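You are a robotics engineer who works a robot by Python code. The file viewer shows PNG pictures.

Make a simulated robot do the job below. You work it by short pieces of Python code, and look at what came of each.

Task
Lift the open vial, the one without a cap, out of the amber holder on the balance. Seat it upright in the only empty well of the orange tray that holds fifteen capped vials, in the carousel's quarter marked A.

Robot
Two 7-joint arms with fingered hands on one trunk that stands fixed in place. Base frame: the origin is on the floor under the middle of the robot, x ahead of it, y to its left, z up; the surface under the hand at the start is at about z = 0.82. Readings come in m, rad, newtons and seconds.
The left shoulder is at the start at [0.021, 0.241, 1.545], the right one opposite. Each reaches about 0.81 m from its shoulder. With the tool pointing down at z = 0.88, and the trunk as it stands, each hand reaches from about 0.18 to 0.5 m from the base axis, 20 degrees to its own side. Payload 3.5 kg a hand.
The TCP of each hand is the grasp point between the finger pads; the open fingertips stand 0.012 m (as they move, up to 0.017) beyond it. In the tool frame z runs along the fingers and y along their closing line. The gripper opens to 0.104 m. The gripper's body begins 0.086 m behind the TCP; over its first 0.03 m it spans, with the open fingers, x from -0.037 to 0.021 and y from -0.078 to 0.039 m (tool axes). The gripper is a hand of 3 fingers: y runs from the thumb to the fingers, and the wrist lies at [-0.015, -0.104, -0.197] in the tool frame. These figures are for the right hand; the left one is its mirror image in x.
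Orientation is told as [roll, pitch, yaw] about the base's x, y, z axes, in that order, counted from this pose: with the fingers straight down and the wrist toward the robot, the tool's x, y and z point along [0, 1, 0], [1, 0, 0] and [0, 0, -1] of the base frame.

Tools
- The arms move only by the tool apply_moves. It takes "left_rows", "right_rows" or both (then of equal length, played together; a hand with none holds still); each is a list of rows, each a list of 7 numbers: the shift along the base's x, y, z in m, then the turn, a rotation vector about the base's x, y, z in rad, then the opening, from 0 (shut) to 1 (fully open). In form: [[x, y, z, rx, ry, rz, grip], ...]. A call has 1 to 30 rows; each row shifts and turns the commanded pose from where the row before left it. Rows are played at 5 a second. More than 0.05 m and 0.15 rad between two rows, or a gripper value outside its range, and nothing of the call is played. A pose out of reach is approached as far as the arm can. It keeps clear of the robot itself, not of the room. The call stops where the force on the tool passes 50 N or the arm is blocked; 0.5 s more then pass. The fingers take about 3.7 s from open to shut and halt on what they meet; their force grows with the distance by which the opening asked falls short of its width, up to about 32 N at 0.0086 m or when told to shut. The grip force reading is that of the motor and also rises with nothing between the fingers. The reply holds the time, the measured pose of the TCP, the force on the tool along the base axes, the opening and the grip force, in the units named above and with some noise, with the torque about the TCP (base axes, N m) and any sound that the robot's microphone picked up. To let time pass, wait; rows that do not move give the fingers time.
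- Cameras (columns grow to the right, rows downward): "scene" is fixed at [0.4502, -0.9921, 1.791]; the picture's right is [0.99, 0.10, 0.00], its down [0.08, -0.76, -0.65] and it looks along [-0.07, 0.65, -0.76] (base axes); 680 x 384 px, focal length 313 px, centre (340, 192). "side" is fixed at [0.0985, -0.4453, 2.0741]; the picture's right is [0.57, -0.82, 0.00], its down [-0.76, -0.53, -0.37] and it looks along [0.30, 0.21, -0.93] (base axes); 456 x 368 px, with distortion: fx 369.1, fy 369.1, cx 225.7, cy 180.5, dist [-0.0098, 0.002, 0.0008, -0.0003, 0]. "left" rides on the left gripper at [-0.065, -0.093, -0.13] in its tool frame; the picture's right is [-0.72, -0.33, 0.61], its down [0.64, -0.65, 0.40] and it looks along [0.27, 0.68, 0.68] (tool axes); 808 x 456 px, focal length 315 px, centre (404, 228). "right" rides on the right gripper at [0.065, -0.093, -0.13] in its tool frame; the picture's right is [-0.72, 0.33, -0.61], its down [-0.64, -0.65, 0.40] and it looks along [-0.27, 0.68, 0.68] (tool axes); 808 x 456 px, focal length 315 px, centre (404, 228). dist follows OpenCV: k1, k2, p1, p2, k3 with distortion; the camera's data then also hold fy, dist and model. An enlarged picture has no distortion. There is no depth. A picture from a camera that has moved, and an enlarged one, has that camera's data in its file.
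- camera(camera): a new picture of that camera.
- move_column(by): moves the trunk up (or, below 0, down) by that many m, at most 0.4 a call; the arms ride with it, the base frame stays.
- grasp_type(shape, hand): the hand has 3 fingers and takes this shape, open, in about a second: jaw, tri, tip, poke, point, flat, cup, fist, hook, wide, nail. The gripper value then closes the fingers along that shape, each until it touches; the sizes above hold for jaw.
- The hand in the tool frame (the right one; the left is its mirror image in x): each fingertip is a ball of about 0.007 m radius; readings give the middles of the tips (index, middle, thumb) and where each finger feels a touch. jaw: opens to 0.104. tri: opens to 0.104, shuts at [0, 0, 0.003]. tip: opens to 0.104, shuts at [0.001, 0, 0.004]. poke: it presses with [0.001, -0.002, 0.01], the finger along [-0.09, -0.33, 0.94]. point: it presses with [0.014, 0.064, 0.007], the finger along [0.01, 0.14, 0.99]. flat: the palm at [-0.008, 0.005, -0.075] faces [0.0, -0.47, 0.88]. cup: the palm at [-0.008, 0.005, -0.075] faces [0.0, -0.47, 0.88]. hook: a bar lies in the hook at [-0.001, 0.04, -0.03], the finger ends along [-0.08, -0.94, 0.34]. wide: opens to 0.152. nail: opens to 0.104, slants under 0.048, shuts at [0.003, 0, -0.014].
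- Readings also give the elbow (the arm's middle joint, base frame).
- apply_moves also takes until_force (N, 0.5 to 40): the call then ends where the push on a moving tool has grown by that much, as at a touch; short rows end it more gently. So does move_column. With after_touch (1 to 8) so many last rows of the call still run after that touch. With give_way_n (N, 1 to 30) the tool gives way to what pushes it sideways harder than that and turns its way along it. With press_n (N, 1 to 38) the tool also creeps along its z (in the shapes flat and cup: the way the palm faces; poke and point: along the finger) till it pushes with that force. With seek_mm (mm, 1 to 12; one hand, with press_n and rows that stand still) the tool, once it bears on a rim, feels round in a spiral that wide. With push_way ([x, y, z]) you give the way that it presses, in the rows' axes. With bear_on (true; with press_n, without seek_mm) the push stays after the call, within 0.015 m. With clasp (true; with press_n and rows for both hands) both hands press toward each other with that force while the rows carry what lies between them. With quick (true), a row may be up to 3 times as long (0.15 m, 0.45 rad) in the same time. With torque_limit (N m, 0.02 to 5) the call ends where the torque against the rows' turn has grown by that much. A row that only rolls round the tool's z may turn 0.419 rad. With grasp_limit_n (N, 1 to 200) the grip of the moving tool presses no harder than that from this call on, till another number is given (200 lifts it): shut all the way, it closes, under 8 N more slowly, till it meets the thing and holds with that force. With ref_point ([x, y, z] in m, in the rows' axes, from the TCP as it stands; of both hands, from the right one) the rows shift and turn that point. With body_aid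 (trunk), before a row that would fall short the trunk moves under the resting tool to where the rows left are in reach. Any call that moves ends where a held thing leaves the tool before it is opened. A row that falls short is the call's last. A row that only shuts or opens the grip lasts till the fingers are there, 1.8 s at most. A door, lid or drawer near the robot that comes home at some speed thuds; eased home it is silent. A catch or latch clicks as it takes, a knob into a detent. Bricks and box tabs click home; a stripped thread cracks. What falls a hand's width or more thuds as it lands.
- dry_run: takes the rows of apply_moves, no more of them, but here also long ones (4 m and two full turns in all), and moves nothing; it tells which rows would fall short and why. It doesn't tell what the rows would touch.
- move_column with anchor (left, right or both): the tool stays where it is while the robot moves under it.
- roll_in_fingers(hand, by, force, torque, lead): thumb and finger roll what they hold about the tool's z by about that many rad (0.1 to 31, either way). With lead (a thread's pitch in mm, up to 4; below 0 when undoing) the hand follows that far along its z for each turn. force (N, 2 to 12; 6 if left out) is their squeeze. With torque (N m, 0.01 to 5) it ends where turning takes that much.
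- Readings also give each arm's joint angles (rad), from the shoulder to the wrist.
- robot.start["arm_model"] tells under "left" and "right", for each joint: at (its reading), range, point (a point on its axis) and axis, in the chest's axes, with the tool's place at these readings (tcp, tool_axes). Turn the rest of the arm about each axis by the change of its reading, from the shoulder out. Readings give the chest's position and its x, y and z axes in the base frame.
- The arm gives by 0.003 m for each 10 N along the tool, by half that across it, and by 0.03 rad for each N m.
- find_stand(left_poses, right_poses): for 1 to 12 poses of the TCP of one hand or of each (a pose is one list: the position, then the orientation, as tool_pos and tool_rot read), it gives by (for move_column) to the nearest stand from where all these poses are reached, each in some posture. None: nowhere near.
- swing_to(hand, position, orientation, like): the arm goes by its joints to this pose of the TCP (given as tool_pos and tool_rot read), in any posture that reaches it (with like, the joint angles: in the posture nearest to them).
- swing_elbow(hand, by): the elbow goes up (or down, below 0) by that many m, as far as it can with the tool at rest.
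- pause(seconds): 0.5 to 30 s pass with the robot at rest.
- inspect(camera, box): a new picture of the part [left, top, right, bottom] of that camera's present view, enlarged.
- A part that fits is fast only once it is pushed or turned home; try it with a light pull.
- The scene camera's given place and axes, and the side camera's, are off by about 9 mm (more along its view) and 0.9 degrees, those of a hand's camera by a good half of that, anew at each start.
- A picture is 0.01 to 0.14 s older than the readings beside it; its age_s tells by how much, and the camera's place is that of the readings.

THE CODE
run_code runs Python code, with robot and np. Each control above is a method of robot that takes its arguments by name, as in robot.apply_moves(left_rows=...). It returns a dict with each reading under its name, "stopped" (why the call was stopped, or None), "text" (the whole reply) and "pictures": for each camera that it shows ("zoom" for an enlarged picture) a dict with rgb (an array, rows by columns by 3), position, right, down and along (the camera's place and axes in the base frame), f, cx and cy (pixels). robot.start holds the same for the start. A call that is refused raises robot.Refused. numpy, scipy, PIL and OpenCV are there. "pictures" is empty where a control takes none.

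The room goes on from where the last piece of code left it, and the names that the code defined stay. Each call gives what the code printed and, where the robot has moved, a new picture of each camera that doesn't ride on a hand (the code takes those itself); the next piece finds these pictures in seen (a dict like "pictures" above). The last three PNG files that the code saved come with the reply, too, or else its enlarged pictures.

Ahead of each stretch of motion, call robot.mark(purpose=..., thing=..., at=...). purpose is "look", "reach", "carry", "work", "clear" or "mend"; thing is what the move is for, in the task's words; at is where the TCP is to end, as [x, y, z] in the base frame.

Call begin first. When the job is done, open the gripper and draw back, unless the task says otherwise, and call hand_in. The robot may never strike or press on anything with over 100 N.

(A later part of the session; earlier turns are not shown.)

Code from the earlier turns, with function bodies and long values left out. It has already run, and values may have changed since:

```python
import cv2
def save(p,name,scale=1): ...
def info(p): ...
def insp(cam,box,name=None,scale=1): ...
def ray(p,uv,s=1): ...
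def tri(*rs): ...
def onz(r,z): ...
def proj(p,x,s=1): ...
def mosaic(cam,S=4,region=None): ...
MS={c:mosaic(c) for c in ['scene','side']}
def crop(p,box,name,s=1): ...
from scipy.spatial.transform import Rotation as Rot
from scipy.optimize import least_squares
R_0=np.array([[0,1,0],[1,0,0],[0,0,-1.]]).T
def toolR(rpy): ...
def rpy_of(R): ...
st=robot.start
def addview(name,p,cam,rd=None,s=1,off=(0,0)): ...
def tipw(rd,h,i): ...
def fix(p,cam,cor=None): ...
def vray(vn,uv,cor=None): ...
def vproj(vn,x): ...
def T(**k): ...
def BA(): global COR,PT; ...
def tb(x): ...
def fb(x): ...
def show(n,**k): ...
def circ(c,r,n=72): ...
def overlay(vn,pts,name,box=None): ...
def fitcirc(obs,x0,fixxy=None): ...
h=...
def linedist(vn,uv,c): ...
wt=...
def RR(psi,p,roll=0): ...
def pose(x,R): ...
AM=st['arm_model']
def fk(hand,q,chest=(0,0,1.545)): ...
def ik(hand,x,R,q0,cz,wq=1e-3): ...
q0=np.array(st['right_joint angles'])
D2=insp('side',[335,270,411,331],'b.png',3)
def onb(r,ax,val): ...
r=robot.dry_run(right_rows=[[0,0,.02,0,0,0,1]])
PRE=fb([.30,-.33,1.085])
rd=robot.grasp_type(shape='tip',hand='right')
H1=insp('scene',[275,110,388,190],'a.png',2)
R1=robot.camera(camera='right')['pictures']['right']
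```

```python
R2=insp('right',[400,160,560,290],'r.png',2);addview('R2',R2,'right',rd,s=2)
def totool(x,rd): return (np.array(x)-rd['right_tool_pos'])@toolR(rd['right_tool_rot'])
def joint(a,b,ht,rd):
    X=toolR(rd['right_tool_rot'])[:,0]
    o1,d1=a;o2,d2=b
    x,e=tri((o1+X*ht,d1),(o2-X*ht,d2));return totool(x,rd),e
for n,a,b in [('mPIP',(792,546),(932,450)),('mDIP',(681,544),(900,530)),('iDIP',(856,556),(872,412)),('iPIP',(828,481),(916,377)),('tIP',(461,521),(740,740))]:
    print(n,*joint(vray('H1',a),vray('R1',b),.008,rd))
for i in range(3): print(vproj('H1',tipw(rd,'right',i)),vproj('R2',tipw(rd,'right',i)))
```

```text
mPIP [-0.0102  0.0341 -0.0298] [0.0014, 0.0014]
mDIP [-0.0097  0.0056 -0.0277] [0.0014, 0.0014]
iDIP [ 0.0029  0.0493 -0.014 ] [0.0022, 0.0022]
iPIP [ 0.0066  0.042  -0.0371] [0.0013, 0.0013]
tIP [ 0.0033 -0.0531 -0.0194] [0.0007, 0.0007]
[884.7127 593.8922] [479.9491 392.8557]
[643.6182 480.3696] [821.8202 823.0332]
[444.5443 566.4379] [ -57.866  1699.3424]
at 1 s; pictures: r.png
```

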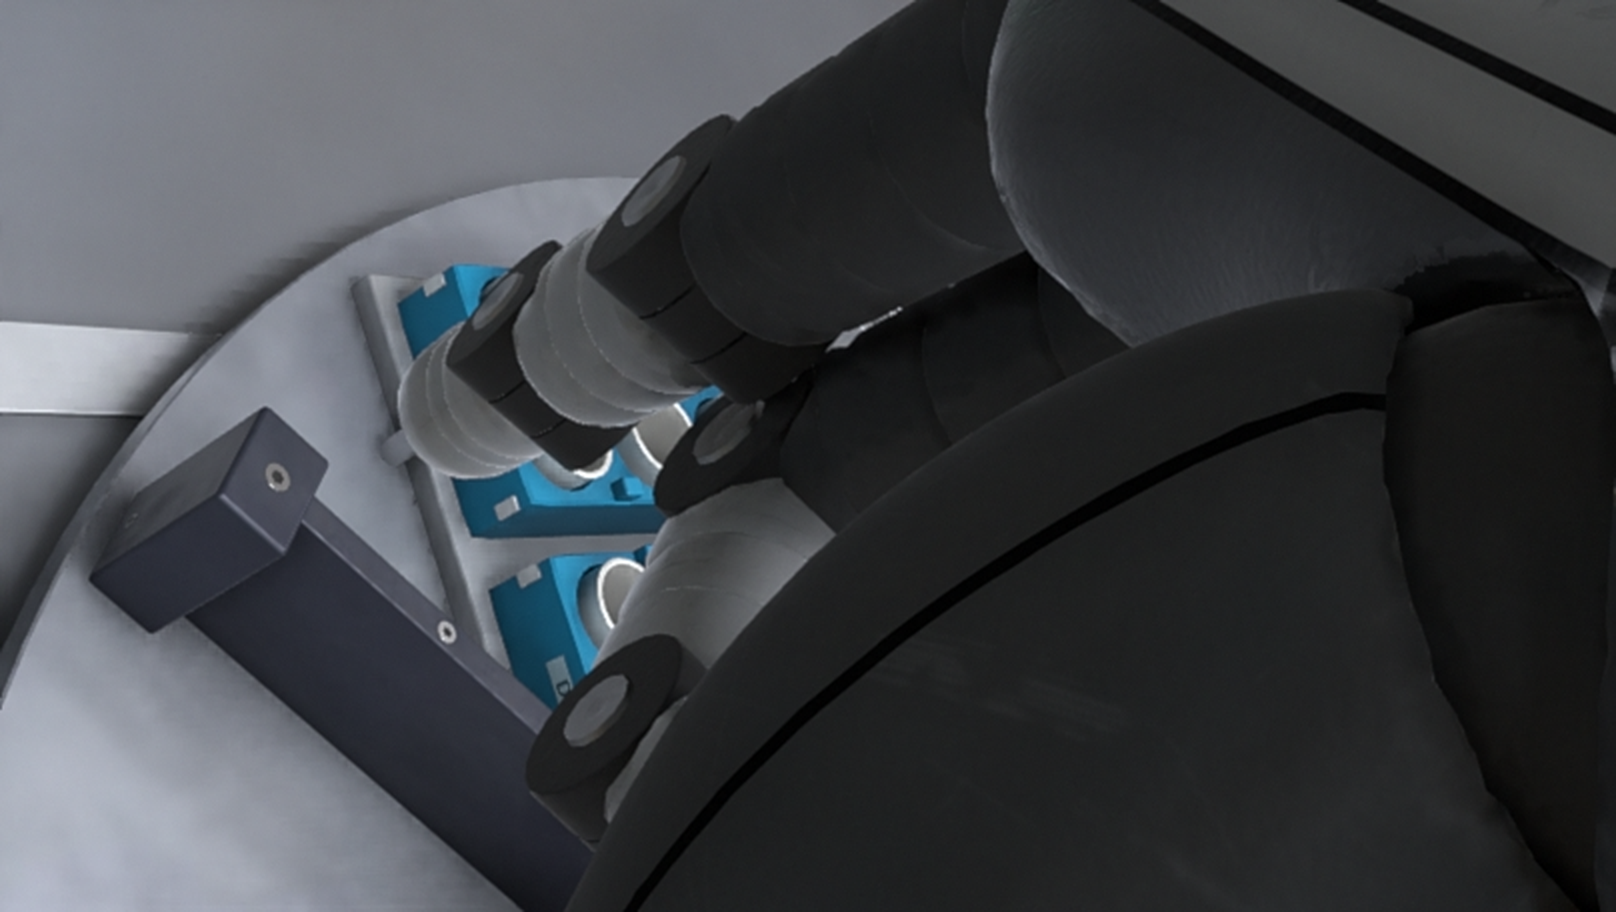

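```python
from scipy.interpolate import CubicSpline,PchipInterpolator
def cur(rd,hand='right'): return np.array(rd[hand+'_tool_pos']),toolR(rd[hand+'_tool_rot'])
def path(wps,n,ts=None,ease=True,pchip=False):
    X=np.array([w[0] for w in wps]);Rv=np.array([Rot.from_matrix(w[1]@wps[0][1].T).as_rotvec() for w in wps])
    if ts is None:
        d=np.linalg.norm(np.diff(X,axis=0),axis=1)+.1*np.linalg.norm(np.diff(Rv,axis=0),axis=1);ts=np.r_[0,np.cumsum(d)]/d.sum()
    s=np.linspace(0,1,n+1)
    if ease: s=.35*s+.65*(3*s**2-2*s**3)
    Y=(PchipInterpolator(ts,np.c_[X,Rv]) if pchip else CubicSpline(ts,np.c_[X,Rv],bc_type='natural'))(s)
    return [(y[:3],Rot.from_rotvec(y[3:]).as_matrix()@wps[0][1]) for y in Y]
def rows(P,g):
    g=np.broadcast_to(g,len(P)-1)
    return [[float(a) for a in (*(P[i+1][0]-P[i][0]),*Rot.from_matrix(P[i+1][1]@P[i][1].T).as_rotvec(),g[i])] for i in range(len(P)-1)]
def mx(r): r=np.array(r);return np.linalg.norm(r[:,:3],axis=1).max().round(4),np.linalg.norm(r[:,3:6],axis=1).max().round(3)
def sim(hand,P,q,cz,every=2):
    for i,(x,R) in enumerate(P):
        q,e=ik(hand,x,R,np.array(q),cz);J=fk(hand,q,(0,0,cz))[2]
        if i%every==0 or i==len(P)-1: print(i,round(e,4),q.round(2),'tcp',tb(x).round(3),'elb',tb(J[3]).round(2),'wr',tb(J[5]).round(2))
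    return q
Y=lambda a:toolR([0,0,np.radians(a)])
PL=path([cur(rd,'left'),(fb([.395,-.43,1.44]),Y(0)),(fb([.365,-.33,1.53]),Y(12)),(fb([.38,-.12,1.55]),Y(32)),(fb([.48,.09,1.53]),Y(50))],20)
PR=path([cur(rd),(np.array([.46,-.22,1.265]),Rot.from_rotvec(.5*Rot.from_matrix(RR(65,15)@R_0.T).as_rotvec()).as_matrix()@R_0),(PRE+[0,0,.2],RR(65,15))],20,ts=[0,.55,1])
rl,rr=rows(PL,1),rows(PR,.58);print(mx(rl),mx(rr))
sim('left',PL,rd['left_joint angles'],1.545);q=sim('right',PR,rd['right_joint angles'],1.545)
print(robot.dry_run(left_rows=rl,right_rows=rr)['text'])
sim('right',path([(PRE,RR(65,15)),(fb([.475,-.264,1.05]),RR(65,15))],6),q,1.345)
```

```text
(np.float64(0.0449), np.float64(0.079)) (np.float64(0.0279), np.float64(0.093))
0 0.0 [ 1.21 -0.02 -0.94  1.16  0.43 -1.53  0.85] tcp [ 0.415 -0.419  1.342] elb [ 0.37 -0.07  1.45] wr [ 0.35 -0.33  1.54]
2 0.0 [ 1.3  -0.07 -0.91  1.1   0.46 -1.58  0.82] tcp [ 0.407 -0.428  1.385] elb [ 0.36 -0.08  1.48] wr [ 0.34 -0.34  1.58]
4 0.0 [ 1.41 -0.12 -0.86  1.06  0.48 -1.68  0.8 ] tcp [ 0.394 -0.429  1.445] elb [ 0.35 -0.09  1.52] wr [ 0.33 -0.34  1.64]
6 0.0 [ 1.47 -0.09 -0.82  1.26  0.51 -1.93  0.92] tcp [ 0.376 -0.387  1.501] elb [ 0.36 -0.09  1.53] wr [ 0.3  -0.31  1.7 ]
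8 0.0 [ 1.77  0.2  -1.18  1.57  1.07 -1.99  1.41] tcp [ 0.362 -0.308  1.537] elb [ 0.41 -0.03  1.61] wr [ 0.28 -0.24  1.73]
10 0.0 [ 2.    0.42 -1.36  1.87  1.42 -1.98  1.73] tcp [ 0.361 -0.221  1.552] elb [0.44 0.04 1.67] wr [ 0.27 -0.17  1.75]
12 0.0 [ 2.16  0.65 -1.45  2.11  1.61 -1.99  1.9 ] tcp [ 0.376 -0.136  1.551] elb [0.45 0.12 1.69] wr [ 0.28 -0.09  1.75]
14 0.0 [ 2.31  0.9  -1.56  2.28  1.7  -1.99  1.91] tcp [ 0.402 -0.058  1.545] elb [0.45 0.2  1.69] wr [ 0.3  -0.03  1.74]
16 0.0 [ 2.52  1.14 -1.76  2.37  1.69 -1.99  1.82] tcp [0.434 0.007 1.539] elb [0.44 0.28 1.66] wr [0.33 0.03 1.74]
18 0.0 [ 2.88  1.31 -2.13  2.39  1.64 -1.99  1.68] tcp [0.462 0.058 1.534] elb [0.41 0.33 1.64] wr [0.36 0.07 1.73]
20 0.0211 [ 2.95  1.36 -2.26  2.35  1.55 -1.99  1.62] tcp [0.48 0.09 1.53] elb [0.41 0.34 1.62] wr [0.38 0.08 1.72]
0 0.0 [-0.57  1.23  0.39  2.11  0.94 -0.95  0.48] tcp [-0.047 -0.565  1.241] elb [-0.38 -0.37  1.46] wr [-0.13 -0.5   1.44]
2 0.0 [-0.46  1.26  0.27  2.11  0.94 -0.93  0.56] tcp [-0.024 -0.56   1.243] elb [-0.37 -0.38  1.46] wr [-0.12 -0.5   1.44]
4 0.0 [-0.24  1.25  0.06  2.1   0.94 -0.92  0.67] tcp [ 0.011 -0.551  1.247] elb [-0.35 -0.39  1.45] wr [-0.1  -0.5   1.44]
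6 0.0 [-0.03  1.15 -0.11  2.09  0.91 -0.95  0.76] tcp [ 0.056 -0.537  1.252] elb [-0.33 -0.4   1.42] wr [-0.07 -0.49  1.43]
8 0.0 [ 0.09  1.01 -0.2   2.09  0.85 -0.97  0.85] tcp [ 0.104 -0.519  1.257] elb [-0.3  -0.39  1.38] wr [-0.04 -0.48  1.42]
10 0.0 [ 0.16  0.91 -0.3   2.09  0.76 -0.93  1.02] tcp [ 0.153 -0.493  1.263] elb [-0.28 -0.39  1.36] wr [-0.01 -0.46  1.41]
12 0.0 [ 0.18  0.8  -0.38  2.11  0.62 -0.86  1.21] tcp [ 0.196 -0.459  1.269] elb [-0.26 -0.38  1.34] wr [ 0.01 -0.43  1.39]
14 0.0 [ 0.15  0.67 -0.45  2.13  0.42 -0.78  1.41] tcp [ 0.233 -0.419  1.274] elb [-0.24 -0.35  1.31] wr [ 0.03 -0.4   1.37]
16 0.0 [ 0.11  0.53 -0.51  2.13  0.21 -0.71  1.59] tcp [ 0.263 -0.381  1.279] elb [-0.22 -0.32  1.28] wr [ 0.05 -0.36  1.35]
18 0.0 [ 0.06  0.41 -0.55  2.1   0.03 -0.64  1.72] tcp [ 0.286 -0.35   1.283] elb [-0.2  -0.29  1.26] wr [ 0.07 -0.32  1.33]
20 0.0 [ 0.03  0.31 -0.57  2.08 -0.09 -0.59  1.78] tcp [ 0.3   -0.33   1.285] elb [-0.19 -0.26  1.25] wr [ 0.08 -0.3   1.32]
left hand would fall short: row 19, 20 (row 19: joint 1, 6 at its end (1 is at the shoulder); short by 0.005 m and 0.0 rad; another posture of the arm reaches the last pose; with body_aid the robot looks for a place from which the rows are in reach)
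left fingertips at the last pose, as now bent (base frame): [[0.317, 0.444, 1.528], [0.305, 0.456, 1.527], [0.237, 0.358, 1.528]]
right fingertips at the last pose, as now bent (base frame): [[0.499, -0.043, 1.285], [0.424, -0.059, 1.287], [0.393, 0.006, 1.284]]
0 0.0 [ 0.03  0.31 -0.57  2.08 -0.09 -0.59  1.78] tcp [ 0.3   -0.33   1.085] elb [-0.19 -0.26  1.05] wr [ 0.08 -0.3   1.12]
2 0.0 [ 0.11  0.17 -0.63  1.91 -0.19 -0.58  1.8 ] tcp [ 0.35  -0.311  1.075] elb [-0.14 -0.25  1.05] wr [ 0.13 -0.28  1.11]
4 0.0 [ 0.25 -0.02 -0.72  1.61 -0.4  -0.52  1.96] tcp [ 0.425 -0.283  1.06 ] elb [-0.07 -0.23  1.06] wr [ 0.21 -0.25  1.1 ]
6 0.0 [ 0.35 -0.15 -0.75  1.35 -0.58 -0.46  2.13] tcp [ 0.475 -0.264  1.05 ] elb [-0.02 -0.22  1.08] wr [ 0.26 -0.23  1.09]
at 1 s; pictures: scene, side
```

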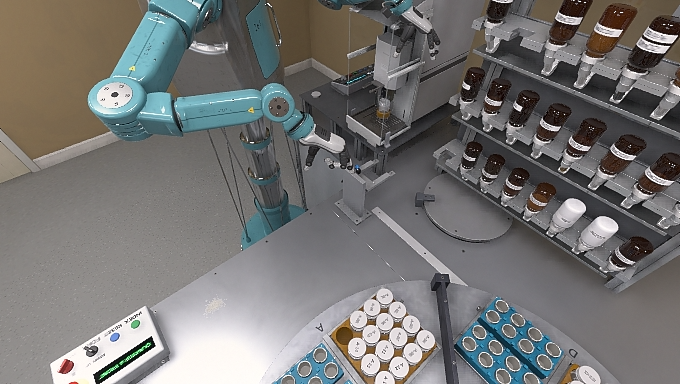

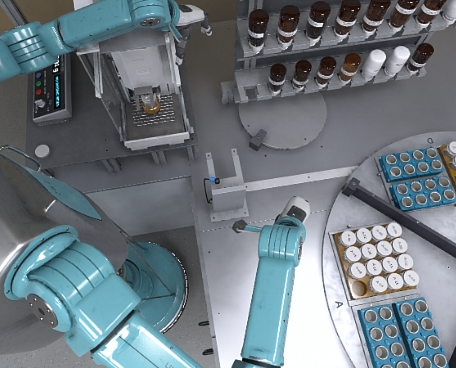

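```python
Y=lambda a,p=0:toolR([0,np.radians(p),np.radians(a)])
PL=path([cur(rd,'left'),(fb([.402,-.43,1.45]),Y(0,-3)),(fb([.385,-.33,1.54]),Y(8,-14)),(fb([.41,-.10,1.55]),Y(32,-28)),(fb([.47,.17,1.47]),Y(62,-40))],22)
PR=path([cur(rd),(np.array([.46,-.22,1.265]),Rot.from_rotvec(.5*Rot.from_matrix(RR(65,15)@R_0.T).as_rotvec()).as_matrix()@R_0),(PRE+[0,0,.2],RR(65,15))],22,ts=[0,.55,1])
rl,rr=rows(PL,1),rows(PR,.58);print(mx(rl),mx(rr))
sim('left',PL,rd['left_joint angles'],1.545)
print(robot.dry_run(left_rows=rl,right_rows=rr)['text'])
```

```text
(np.float64(0.0452), np.float64(0.094)) (np.float64(0.0254), np.float64(0.085))
0 0.0 [ 1.21 -0.02 -0.94  1.16  0.43 -1.53  0.85] tcp [ 0.415 -0.419  1.342] elb [ 0.37 -0.07  1.45] wr [ 0.35 -0.33  1.54]
2 0.0 [ 1.29 -0.07 -0.9   1.11  0.45 -1.57  0.82] tcp [ 0.41  -0.429  1.385] elb [ 0.36 -0.08  1.48] wr [ 0.35 -0.34  1.58]
4 0.0 [ 1.39 -0.1  -0.86  1.1   0.46 -1.65  0.81] tcp [ 0.403 -0.431  1.445] elb [ 0.36 -0.09  1.51] wr [ 0.33 -0.34  1.64]
6 0.0 [ 1.4  -0.05 -0.8   1.36  0.39 -1.86  0.86] tcp [ 0.392 -0.394  1.504] elb [ 0.37 -0.08  1.51] wr [ 0.3  -0.29  1.68]
8 0.0 [ 1.63  0.23 -1.09  1.76  0.73 -1.99  1.28] tcp [ 0.384 -0.316  1.545] elb [ 0.43 -0.02  1.58] wr [ 0.27 -0.21  1.71]
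10 0.0 [ 1.98  0.47 -1.4   2.09  1.06 -1.99  1.7 ] tcp [ 0.388 -0.229  1.561] elb [0.44 0.05 1.66] wr [ 0.24 -0.14  1.71]
12 0.0 [ 2.29  0.63 -1.66  2.37  1.26 -1.99  2.  ] tcp [ 0.402 -0.141  1.557] elb [0.43 0.12 1.71] wr [ 0.23 -0.07  1.69]
14 0.0237 [ 2.53  0.7  -1.89  2.49  1.4  -1.99  2.16] tcp [ 0.419 -0.056  1.54 ] elb [0.41 0.17 1.74] wr [ 0.24 -0.04  1.68]
16 0.0671 [ 2.69  0.73 -2.13  2.49  1.45 -1.99  2.19] tcp [0.436 0.021 1.52 ] elb [0.4  0.2  1.76] wr [ 0.27 -0.03  1.67]
18 0.1002 [ 2.81  0.81 -2.4   2.49  1.38 -1.99  2.18] tcp [0.451 0.086 1.499] elb [0.39 0.23 1.75] wr [ 0.31 -0.02  1.66]
20 0.1226 [ 2.83  0.82 -2.55  2.49  1.35 -1.99  2.24] tcp [0.462 0.137 1.481] elb [0.39 0.24 1.75] wr [ 0.33 -0.01  1.64]
22 0.144 [ 2.77  0.72 -2.55  2.49  1.44 -1.99  2.4 ] tcp [0.47 0.17 1.47] elb [0.39 0.21 1.76] wr [ 0.32 -0.02  1.62]
left hand would fall short: row 14, 15, 16, 17, 18, 19, 20, 21, 22 (row 14: joint 4 at its end (1 is at the shoulder); short by 0.034 m and 0.07 rad; the last pose is in reach with the trunk moved by -0.25 m; with body_aid the robot looks for a place from which the rows are in reach)
left fingertips at the last pose, as now bent (base frame): [[0.239, 0.491, 1.506], [0.225, 0.5, 1.506], [0.191, 0.414, 1.431]]
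right fingertips at the last pose, as now bent (base frame): [[0.499, -0.042, 1.285], [0.425, -0.059, 1.287], [0.393, 0.006, 1.284]]
at 1 s; pictures: scene, side
```

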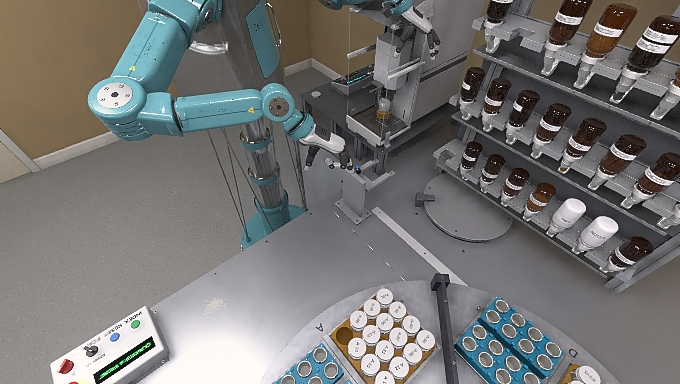

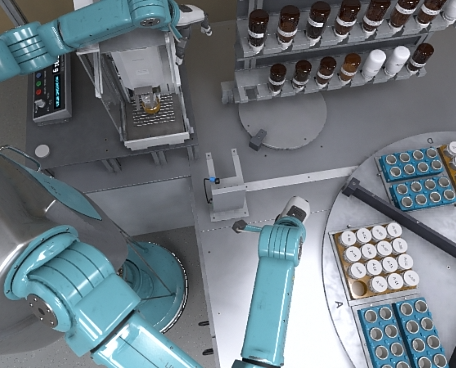

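```python
qL=np.array(rd['left_joint angles'])
QW=np.array([qL,[1.46,-.05,-1.0,1.2,.45,-1.55,.85],[1.68,.25,-1.2,1.55,.55,-1.55,.9],[1.66,.85,-1.25,1.8,.6,-1.5,.95],[1.5,1.45,-1.2,1.85,.6,-1.4,1.0]])
s=np.linspace(0,1,23);s=.35*s+.65*(3*s**2-2*s**3)
Q=CubicSpline([0,.15,.36,.68,1],QW,bc_type='natural')(s)
ch=np.array(rd['chest position']);PL=[fk('left',q,ch)[:2] for q in Q]
for q,(x,R) in zip(Q[::2],PL[::2]):
    J=fk('left',q,ch)[2]
    print('tcp',tb(x).round(3),'idx',tb(x+R@[0,.06,.01]).round(3),'th',tb(x+R@[0,-.06,.01]).round(3),'elb',tb(J[3]).round(2),'wr',tb(J[5]).round(2),np.degrees(rpy_of(R)).round())
rl=rows(PL,1);print(mx(rl))
print(robot.dry_run(left_rows=rl,right_rows=rr)['text'])
```

```text
tcp [ 0.415 -0.419  1.345] idx [ 0.458 -0.462  1.335] th [ 0.373 -0.377  1.334] elb [ 0.37 -0.07  1.45] wr [ 0.35 -0.33  1.54] [-0. -0.  0.]
tcp [ 0.411 -0.434  1.39 ] idx [ 0.453 -0.477  1.385] th [ 0.37  -0.391  1.375] elb [ 0.37 -0.08  1.48] wr [ 0.34 -0.34  1.58] [ 1. -5. -1.]
tcp [ 0.405 -0.446  1.457] idx [ 0.445 -0.492  1.46 ] th [ 0.367 -0.404  1.436] elb [ 0.37 -0.09  1.51] wr [ 0.32 -0.33  1.63] [  2. -12.  -3.]
tcp [ 0.409 -0.439  1.528] idx [ 0.447 -0.486  1.54 ] th [ 0.377 -0.397  1.498] elb [ 0.38 -0.07  1.55] wr [ 0.3  -0.31  1.68] [  6. -21.  -7.]
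tcp [ 0.436 -0.403  1.572] idx [ 0.471 -0.449  1.591] th [ 0.41  -0.362  1.536] elb [ 0.42 -0.04  1.58] wr [ 0.31 -0.27  1.7 ] [ 12. -28. -10.]
tcp [ 0.489 -0.347  1.582] idx [ 0.525 -0.391  1.604] th [ 0.464 -0.308  1.543] elb [0.45 0.02 1.59] wr [ 0.35 -0.22  1.7 ] [ 16. -30.  -9.]
tcp [ 0.56  -0.279  1.575] idx [ 0.601 -0.319  1.597] th [ 0.529 -0.244  1.536] elb [0.48 0.08 1.59] wr [ 0.4  -0.17  1.69] [ 15. -31.  -1.]
tcp [ 0.63  -0.201  1.559] idx [ 0.677 -0.232  1.58 ] th [ 0.593 -0.171  1.52 ] elb [0.49 0.15 1.57] wr [ 0.46 -0.11  1.68] [ 12. -30.   9.]
tcp [ 0.685 -0.115  1.539] idx [ 0.737 -0.139  1.56 ] th [ 0.642 -0.093  1.502] elb [0.48 0.21 1.56] wr [ 0.51 -0.05  1.66] [ 10. -29.  19.]
tcp [ 0.721 -0.034  1.522] idx [ 0.776 -0.049  1.542] th [ 0.675 -0.018  1.486] elb [0.47 0.26 1.55] wr [0.54 0.   1.65] [  9. -28.  28.]
tcp [0.74  0.035 1.511] idx [0.797 0.026 1.53 ] th [0.693 0.045 1.475] elb [0.45 0.3  1.55] wr [0.56 0.05 1.64] [  9. -28.  35.]
tcp [0.748 0.08  1.506] idx [0.806 0.075 1.525] th [0.7   0.086 1.469] elb [0.44 0.32 1.55] wr [0.56 0.08 1.63] [  9. -27.  39.]
(np.float64(0.0537), np.float64(0.09))
every row is in reach
left fingertips at the last pose, as now bent (base frame): [[0.517, 0.614, 1.527], [0.506, 0.628, 1.529], [0.431, 0.553, 1.475]]
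right fingertips at the last pose, as now bent (base frame): [[0.499, -0.042, 1.285], [0.425, -0.059, 1.287], [0.393, 0.006, 1.284]]
at 1 s; pictures: scene, side
```

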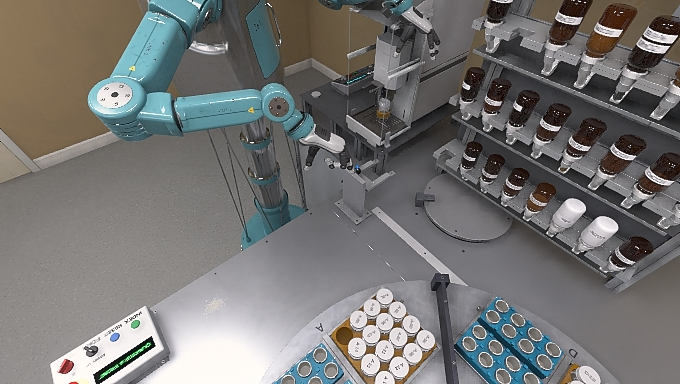

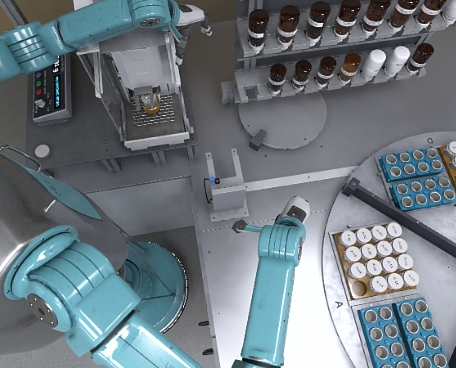

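```python
rgL=np.array(AM['left']['range'])
def lp(q):
    x,R,J,_=fk('left',q,ch)
    return tb(np.array([x+R@[0,.07,.01],x+R@[0,-.07,.01],x+R@[0,.04,-.08],x+R@[-.075,-.093,-.13],J[6],J[5],(J[5]+J[3])/2,J[3]])),np.array([.01,.01,.03,.02,.05,.06,.05,.06])
def boxd(P,lo,hi):
    d=np.maximum(np.array(lo)-P,P-np.array(hi));return np.linalg.norm(np.maximum(d,0),axis=-1)+np.minimum(d.max(-1),0)
N=10
def res(v):
    Q=np.vstack([qL,v.reshape(N,7)]);r=list(np.diff(Q,axis=0).ravel())+list(2*np.diff(Q,2,axis=0).ravel())
    for i,q in enumerate(Q[1:]):
        P,rad=lp(q);m=min(.045,.015+.012*i)
        r+=list(40*np.maximum(0,m+rad-boxd(P,[.36,-.37,.9],[.9,-.15,1.435])))
        r+=list(40*np.maximum(0,.04+rad-boxd(P,[.49,-.37,.9],[.9,-.15,1.9])))
        r+=list(40*np.maximum(0,P[:,0]+rad-.60))
        r+=list(5*np.maximum(0,np.maximum(rgL[:,0]+.25-q,q-rgL[:,1]+.25)))
    r+=list(40*np.maximum(0,-.08+rad-P[:,1]))+list(40*np.maximum(0,1.46+rad-P[:,2]))
    return np.array(r)
Q0=np.linspace([1.4,-.05,-.95,1.15,.45,-1.6,.85],[2.1,1.1,-1.5,2.2,1.2,-1.7,1.3],N)
so=least_squares(res,Q0.ravel(),max_nfev=40);print(so.cost)
QW=np.vstack([qL,so.x.reshape(N,7)])
Q=CubicSpline(np.linspace(0,1,N+1),QW)(s);PL=[fk('left',q,ch)[:2] for q in Q]
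for q,(x,R) in zip(Q[::2],PL[::2]):
    J=fk('left',q,ch)[2]
    print('tcp',tb(x).round(3),'idx',tb(x+R@[0,.06,.01]).round(3),'th',tb(x+R@[0,-.06,.01]).round(3),'elb',tb(J[3]).round(2),'wr',tb(J[5]).round(2),np.degrees(rpy_of(R)).round())
print(Q[-1])
rl=rows(PL,1);print(mx(rl))
print(robot.dry_run(left_rows=rl,right_rows=rr)['text'])
```

```text
0.5577474085336421
tcp [ 0.415 -0.419  1.345] idx [ 0.458 -0.462  1.335] th [ 0.373 -0.377  1.334] elb [ 0.37 -0.07  1.45] wr [ 0.35 -0.33  1.54] [-0. -0.  0.]
tcp [ 0.414 -0.424  1.421] idx [ 0.449 -0.473  1.417] th [ 0.38  -0.376  1.404] elb [ 0.39 -0.06  1.49] wr [ 0.35 -0.31  1.61] [  0.  -6. -10.]
tcp [ 0.4   -0.409  1.499] idx [ 0.422 -0.466  1.501] th [ 0.381 -0.356  1.477] elb [ 0.41 -0.05  1.52] wr [ 0.35 -0.28  1.67] [  6. -12. -25.]
tcp [ 0.379 -0.373  1.54 ] idx [ 0.383 -0.433  1.542] th [ 0.381 -0.315  1.52 ] elb [ 0.43 -0.02  1.55] wr [ 0.34 -0.23  1.71] [ 16. -11. -44.]
tcp [ 0.361 -0.32   1.539] idx [ 0.346 -0.379  1.532] th [ 0.384 -0.265  1.527] elb [0.45 0.01 1.57] wr [ 0.33 -0.19  1.72] [ 25.  -2. -63.]
tcp [ 0.35  -0.257  1.51 ] idx [ 0.322 -0.307  1.491] th [ 0.389 -0.21   1.512] elb [0.47 0.05 1.57] wr [ 0.33 -0.15  1.71] [ 28.  10. -80.]
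tcp [ 0.347 -0.191  1.48 ] idx [ 0.31  -0.228  1.45 ] th [ 0.395 -0.155  1.493] elb [0.48 0.08 1.57] wr [ 0.33 -0.12  1.69] [ 24.  21. -94.]
tcp [ 0.352 -0.133  1.462] idx [ 0.311 -0.159  1.426] th [ 0.404 -0.107  1.481] elb [0.48 0.12 1.57] wr [ 0.33 -0.09  1.68] [  18.   27. -106.]
tcp [ 0.367 -0.09   1.464] idx [ 0.326 -0.112  1.425] th [ 0.42  -0.069  1.485] elb [0.49 0.16 1.58] wr [ 0.34 -0.06  1.68] [  15.   30. -111.]
tcp [ 0.39  -0.066  1.481] idx [ 0.351 -0.089  1.442] th [ 0.442 -0.044  1.505] elb [0.48 0.19 1.59] wr [ 0.36 -0.03  1.7 ] [  17.   32. -109.]
tcp [ 0.41  -0.049  1.502] idx [ 0.372 -0.075  1.462] th [ 0.46  -0.024  1.527] elb [0.48 0.22 1.59] wr [ 0.37 -0.01  1.72] [  21.   33. -105.]
tcp [ 0.42  -0.037  1.516] idx [ 0.384 -0.065  1.475] th [ 0.469 -0.011  1.541] elb [0.47 0.23 1.59] wr [0.37 0.01 1.73] [  24.   33. -102.]
[ 1.8035  1.1162 -1.0713  2.267   1.8978 -1.7591 -0.7944]
(np.float64(0.0425), np.float64(0.19))
every row is in reach
left fingertips at the last pose, as now bent (base frame): [[0.309, 0.227, 1.478], [0.323, 0.219, 1.482], [0.334, 0.32, 1.545]]
right fingertips at the last pose, as now bent (base frame): [[0.499, -0.042, 1.285], [0.425, -0.059, 1.287], [0.393, 0.006, 1.284]]
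at 1 s; pictures: scene, side
```

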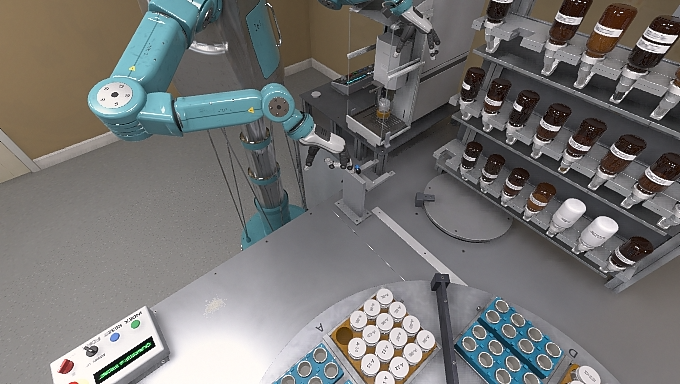

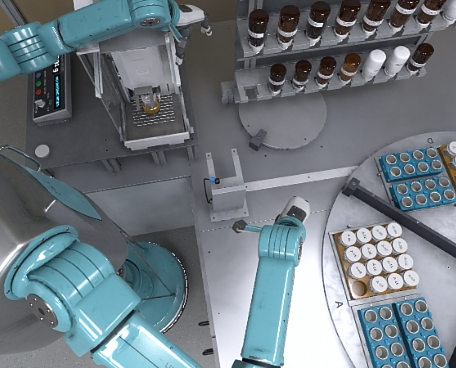

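```python
PL=path([cur(rd,'left'),(fb([.40,-.428,1.44]),Y(0)),(fb([.375,-.33,1.515]),Y(3)),(fb([.385,-.15,1.52]),Y(10)),(fb([.45,.01,1.49]),Y(18))],20)
PR=path([cur(rd),(np.array([.46,-.22,1.265]),Rot.from_rotvec(.5*Rot.from_matrix(RR(65,15)@R_0.T).as_rotvec()).as_matrix()@R_0),(PRE+[0,0,.2],RR(65,15))],20,ts=[0,.55,1])
rl,rr=rows(PL,1),rows(PR,.58);print(mx(rl),mx(rr))
sim('left',PL,rd['left_joint angles'],1.545)
print(robot.dry_run(left_rows=rl,right_rows=rr)['text'])
```

```text
(np.float64(0.0404), np.float64(0.027)) (np.float64(0.0279), np.float64(0.093))
0 0.0 [ 1.21 -0.02 -0.94  1.16  0.43 -1.53  0.85] tcp [ 0.415 -0.419  1.342] elb [ 0.37 -0.07  1.45] wr [ 0.35 -0.33  1.54]
2 0.0 [ 1.28 -0.06 -0.91  1.1   0.45 -1.57  0.82] tcp [ 0.41  -0.427  1.377] elb [ 0.36 -0.08  1.48] wr [ 0.35 -0.34  1.57]
4 0.0 [ 1.37 -0.12 -0.84  1.05  0.45 -1.64  0.78] tcp [ 0.403 -0.431  1.427] elb [ 0.35 -0.09  1.5 ] wr [ 0.34 -0.35  1.62]
6 0.0 [ 1.41 -0.1  -0.78  1.21  0.46 -1.83  0.8 ] tcp [ 0.39  -0.402  1.478] elb [ 0.36 -0.09  1.52] wr [ 0.32 -0.32  1.67]
8 0.0 [ 1.52  0.12 -0.92  1.53  0.77 -1.99  1.05] tcp [ 0.376 -0.334  1.514] elb [ 0.41 -0.05  1.55] wr [ 0.31 -0.25  1.71]
10 0.0 [ 1.69  0.38 -1.09  1.84  1.13 -1.99  1.33] tcp [ 0.371 -0.257  1.528] elb [0.45 0.02 1.59] wr [ 0.3  -0.18  1.72]
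12 0.0 [ 1.76  0.61 -1.12  2.1   1.31 -1.99  1.48] tcp [ 0.378 -0.183  1.524] elb [0.47 0.08 1.61] wr [ 0.3  -0.11  1.72]
14 0.0 [ 1.76  0.84 -1.09  2.29  1.41 -1.99  1.52] tcp [ 0.395 -0.116  1.515] elb [0.48 0.15 1.6 ] wr [ 0.32 -0.05  1.71]
16 0.0 [ 1.7   1.05 -1.    2.41  1.45 -1.97  1.46] tcp [ 0.417 -0.06   1.504] elb [0.48 0.22 1.58] wr [0.33 0.01 1.7 ]
18 0.0 [ 1.65  1.26 -0.95  2.46  1.47 -1.91  1.37] tcp [ 0.437 -0.017  1.496] elb [0.46 0.27 1.57] wr [0.35 0.05 1.69]
20 0.0 [ 1.61  1.39 -0.92  2.48  1.48 -1.86  1.29] tcp [0.45 0.01 1.49] elb [0.44 0.31 1.57] wr [0.36 0.07 1.69]
every row is in reach
left fingertips at the last pose, as now bent (base frame): [[0.368, 0.338, 1.488], [0.364, 0.354, 1.487], [0.255, 0.307, 1.489]]
right fingertips at the last pose, as now bent (base frame): [[0.499, -0.043, 1.285], [0.424, -0.059, 1.287], [0.393, 0.006, 1.284]]
at 1 s; pictures: scene, side
```

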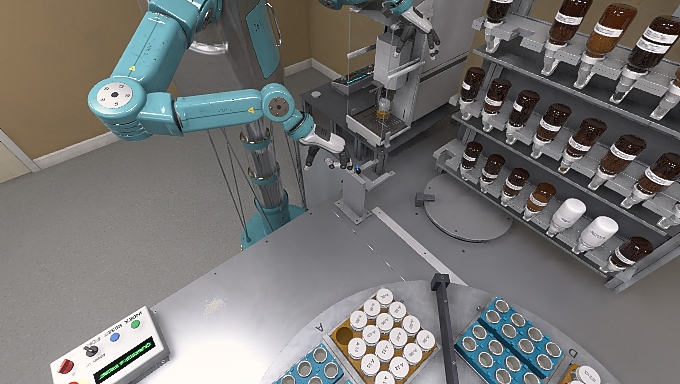

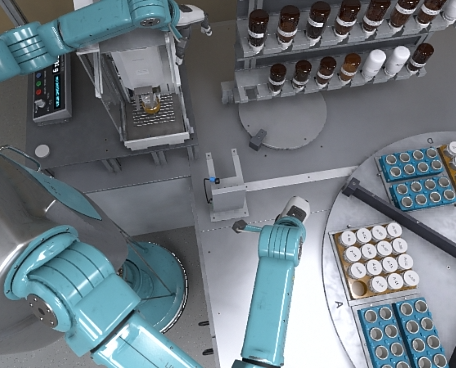

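```python
PL=path([cur(rd,'left'),(fb([.40,-.428,1.44]),Y(0)),(fb([.375,-.33,1.515]),Y(3)),(fb([.385,-.15,1.52]),Y(10)),(fb([.445,-.015,1.495]),Y(18))],20)
rl=rows(PL,1)
robot.mark(purpose='reach',thing='open vial',at=[float(a) for a in PRE])
rd=robot.apply_moves(left_rows=rl,right_rows=rr);print(rd['text'])
print(tb(fk('left',rd['left_joint angles'],np.array(rd['chest position']))[2]))
print(tb(fk('right',rd['right_joint angles'],np.array(rd['chest position']))[2]))
```

```text
clock: 5.4
left_tool_pos: [0.3248, 0.3042, 1.4942]
left_tool_rot: [-0.005, 0.0, 0.316]
left_force: [0.5, -1.0, -0.7]
left_ft_torque: [-0.01, 0.04, 0.01]
left_grip_width: 0.1037
left_grasp_force: 0.0
left_shape: jaw
left_fingertips: [[-0.006, 0.0582, 0.0031], [0.0112, 0.0588, 0.0039], [-0.0003, -0.0589, 0.0017]]
left_joint angles: [2.005, 1.316, -1.351, 2.443, 1.485, -1.796, 1.365]
left_elbow: [0.1112, 0.5253, 1.5918]
right_tool_pos: [0.4458, -0.0209, 1.2842]
right_tool_rot: [1.306, -0.002, -0.441]
right_force: [0.0, 0.1, 0.2]
right_ft_torque: [0.01, 0.02, -0.03]
right_grip_width: 0.0596
right_grasp_force: 0.0
right_shape: tip
right_fingertips: [[-0.0003, 0.0364, 0.0043], [-0.0092, -0.003, -0.047], [0.0007, -0.0381, 0.0028]]
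right_joint angles: [-0.058, 0.155, -0.428, 2.077, 0.094, -0.593, 1.436]
right_elbow: [0.0271, -0.2737, 1.2454]
left joints allow a turn about the tool's z of: [4.014, -1.92]
right joints allow a turn about the tool's z of: [0.524, -5.411]
trunk travel left (down, up): [-0.639, 0.115]
chest position: [0.0011, 0.0006, 1.5446]
chest axes: [[1.0, 0.0, -0.0027], [0.0, 1.0, -0.0001], [0.0027, 0.0001, 1.0]]
[[0.138  0.1082 1.5446]
 [0.1854 0.1556 1.5446]
 [0.2619 0.2029 1.5541]
 [0.4511 0.2926 1.5937]
 [0.4381 0.2099 1.6355]
 [0.3601 0.047  1.6926]
 [0.3897 0.0318 1.6488]]
[[-0.1073 -0.1372  1.5446]
 [-0.1547 -0.1846  1.5446]
 [-0.1682 -0.1908  1.4554]
 [-0.1731 -0.2154  1.2437]
 [-0.085  -0.2462  1.2508]
 [ 0.0827 -0.2978  1.3221]
 [ 0.1338 -0.3145  1.3107]]
at 5 s; pictures: scene, side
```

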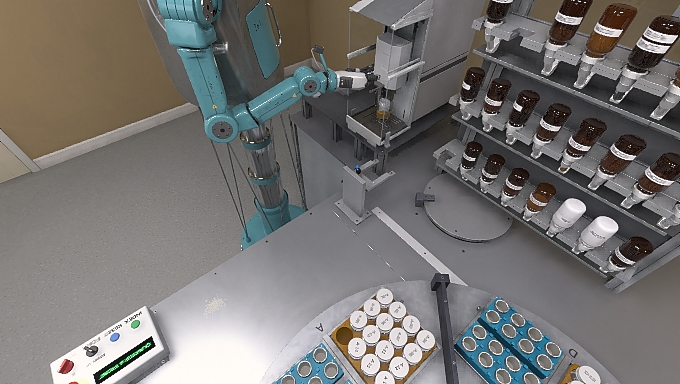

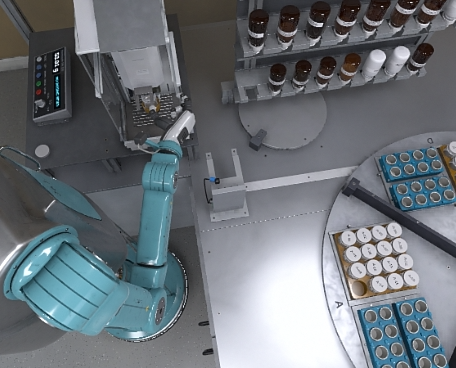

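```python
rd1=rd
MS['r1']=mosaic('right',4,(60,60,620,456))
robot.mark(purpose='reach',thing='open vial',at=[float(a) for a in PRE])
rd=robot.move_column(by=-0.2)
def rep(rd):
    x,R=cur(rd);print('stopped',rd['stopped'],'t',rd['clock'],'base',x,'bench',tb(x),'rpy',np.degrees(rd['right_tool_rot']).round(2))
    for k in rd:
        if k.startswith('right') and 'tool_' not in k or k in('left_force','left_tool_pos','chest position') or 'sound' in k or 'touch' in k: print('  ',k,rd[k])
rep(rd);rd2=rd
R3=robot.camera(camera='right')['pictures']['right'];save(R3,'r.png',2);addview('R3',R3,'right',rd,s=2)
L3=robot.camera(camera='left')['pictures']['left'];save(L3,'l.png',2);addview('L3',L3,'left',rd,s=2)
```

```text
stopped None t 8.4 base [ 0.4452 -0.022   1.0852] bench [ 0.2992 -0.3304  1.0852] rpy [ 74.83  -0.11 -25.15]
   left_tool_pos [0.3239, 0.3028, 1.2967]
   left_force [-0.7, 0.2, 0.4]
   right_force [-0.2, 0.5, 0.2]
   right_ft_torque [-0.02, -0.01, -0.02]
   right_grip_width 0.0596
   right_grasp_force 0.0
   right_shape tip
   right_fingertips [[-0.0003, 0.0364, 0.0043], [-0.0092, -0.003, -0.047], [0.0007, -0.0381, 0.0028]]
   right_joint angles [-0.136, -0.031, -0.297, 2.124, 0.271, -0.635, 1.07]
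   right_elbow [0.0086, -0.2221, 1.0442]
   chest position [0.015, -0.0006, 1.3448]
at 8 s; pictures: scene, side, r.png, l.png
```

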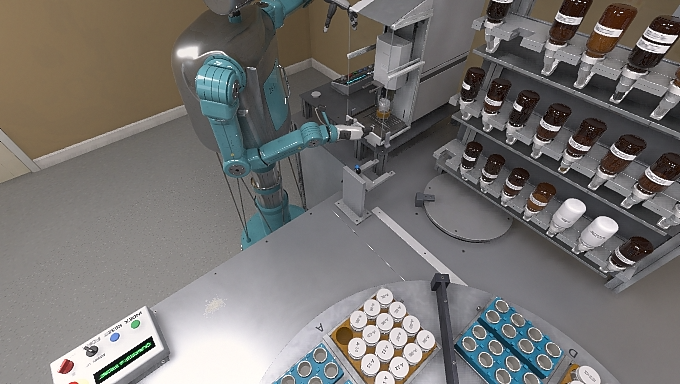

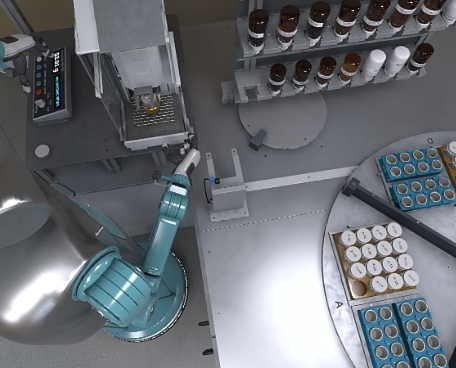

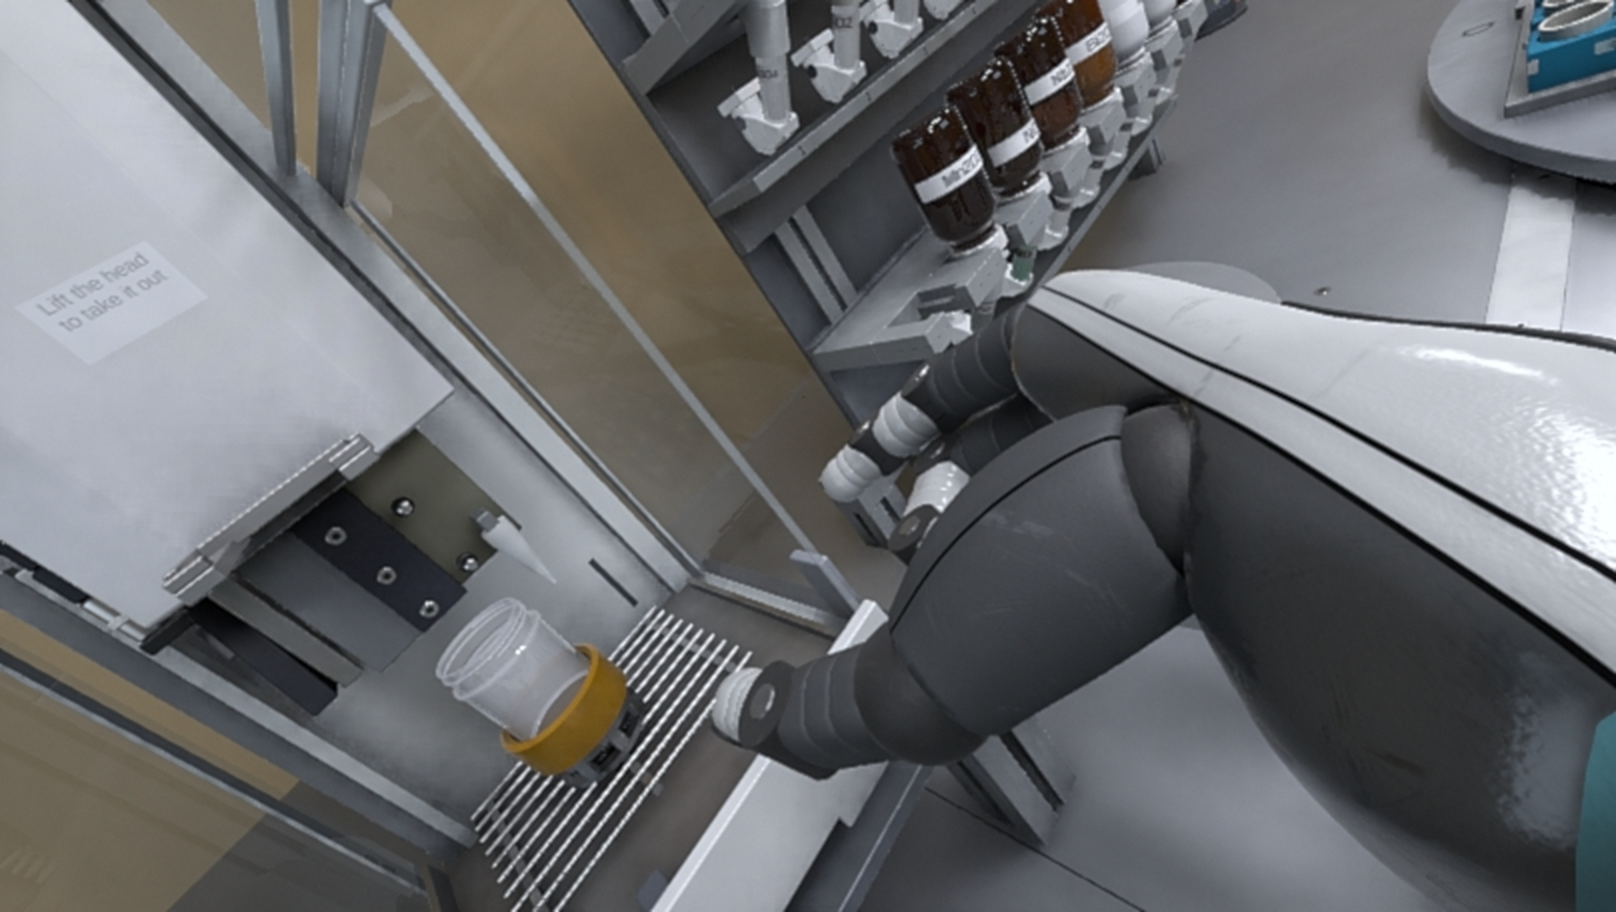

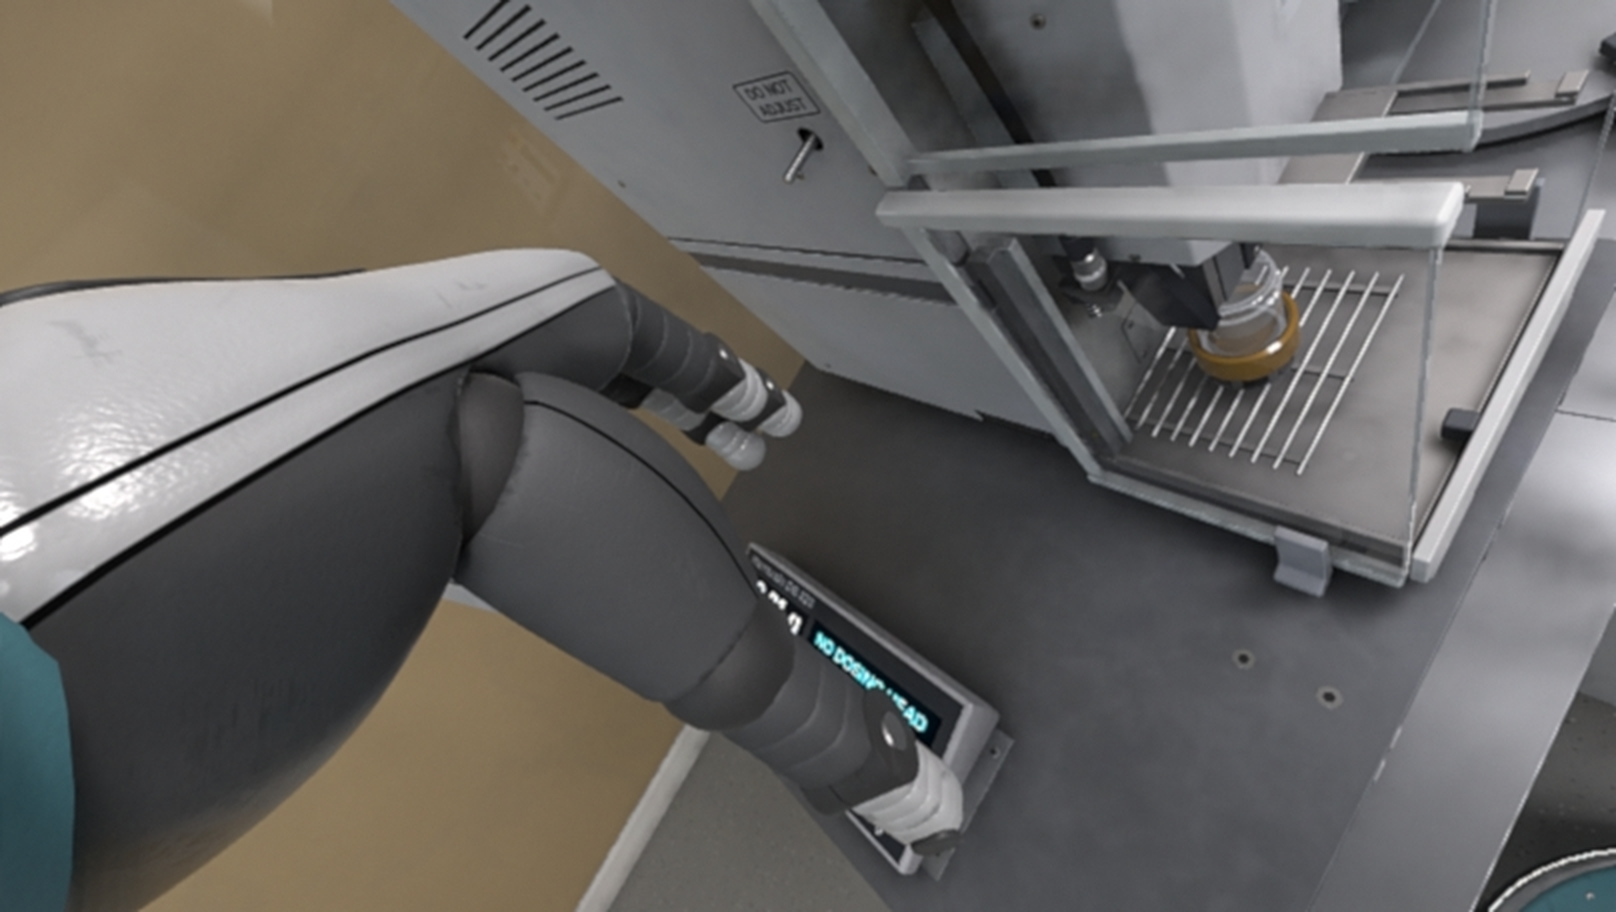

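```python
print(rd['chest axes'])
MS['r2']=mosaic('right',5,(60,170,560,456));addview('r2',MS['r2'],'right',rd,off=(700,1100))
crop(MS['r2'],(700,1100,2400,2280),'r.png')
L4=insp('left',[540,100,760,370],'l.png',2.5);addview('L4',L4,'left',rd,s=2.5)
H2=insp('scene',[300,90,413,154],'a.png',2);addview('H2',H2,'scene',s=2)
```

```text
[[0.9991, 0.0, -0.0432], [0.0, 1.0, 0.0001], [0.0432, -0.0001, 0.9991]]
at 8 s; pictures: r.png, a.png
```

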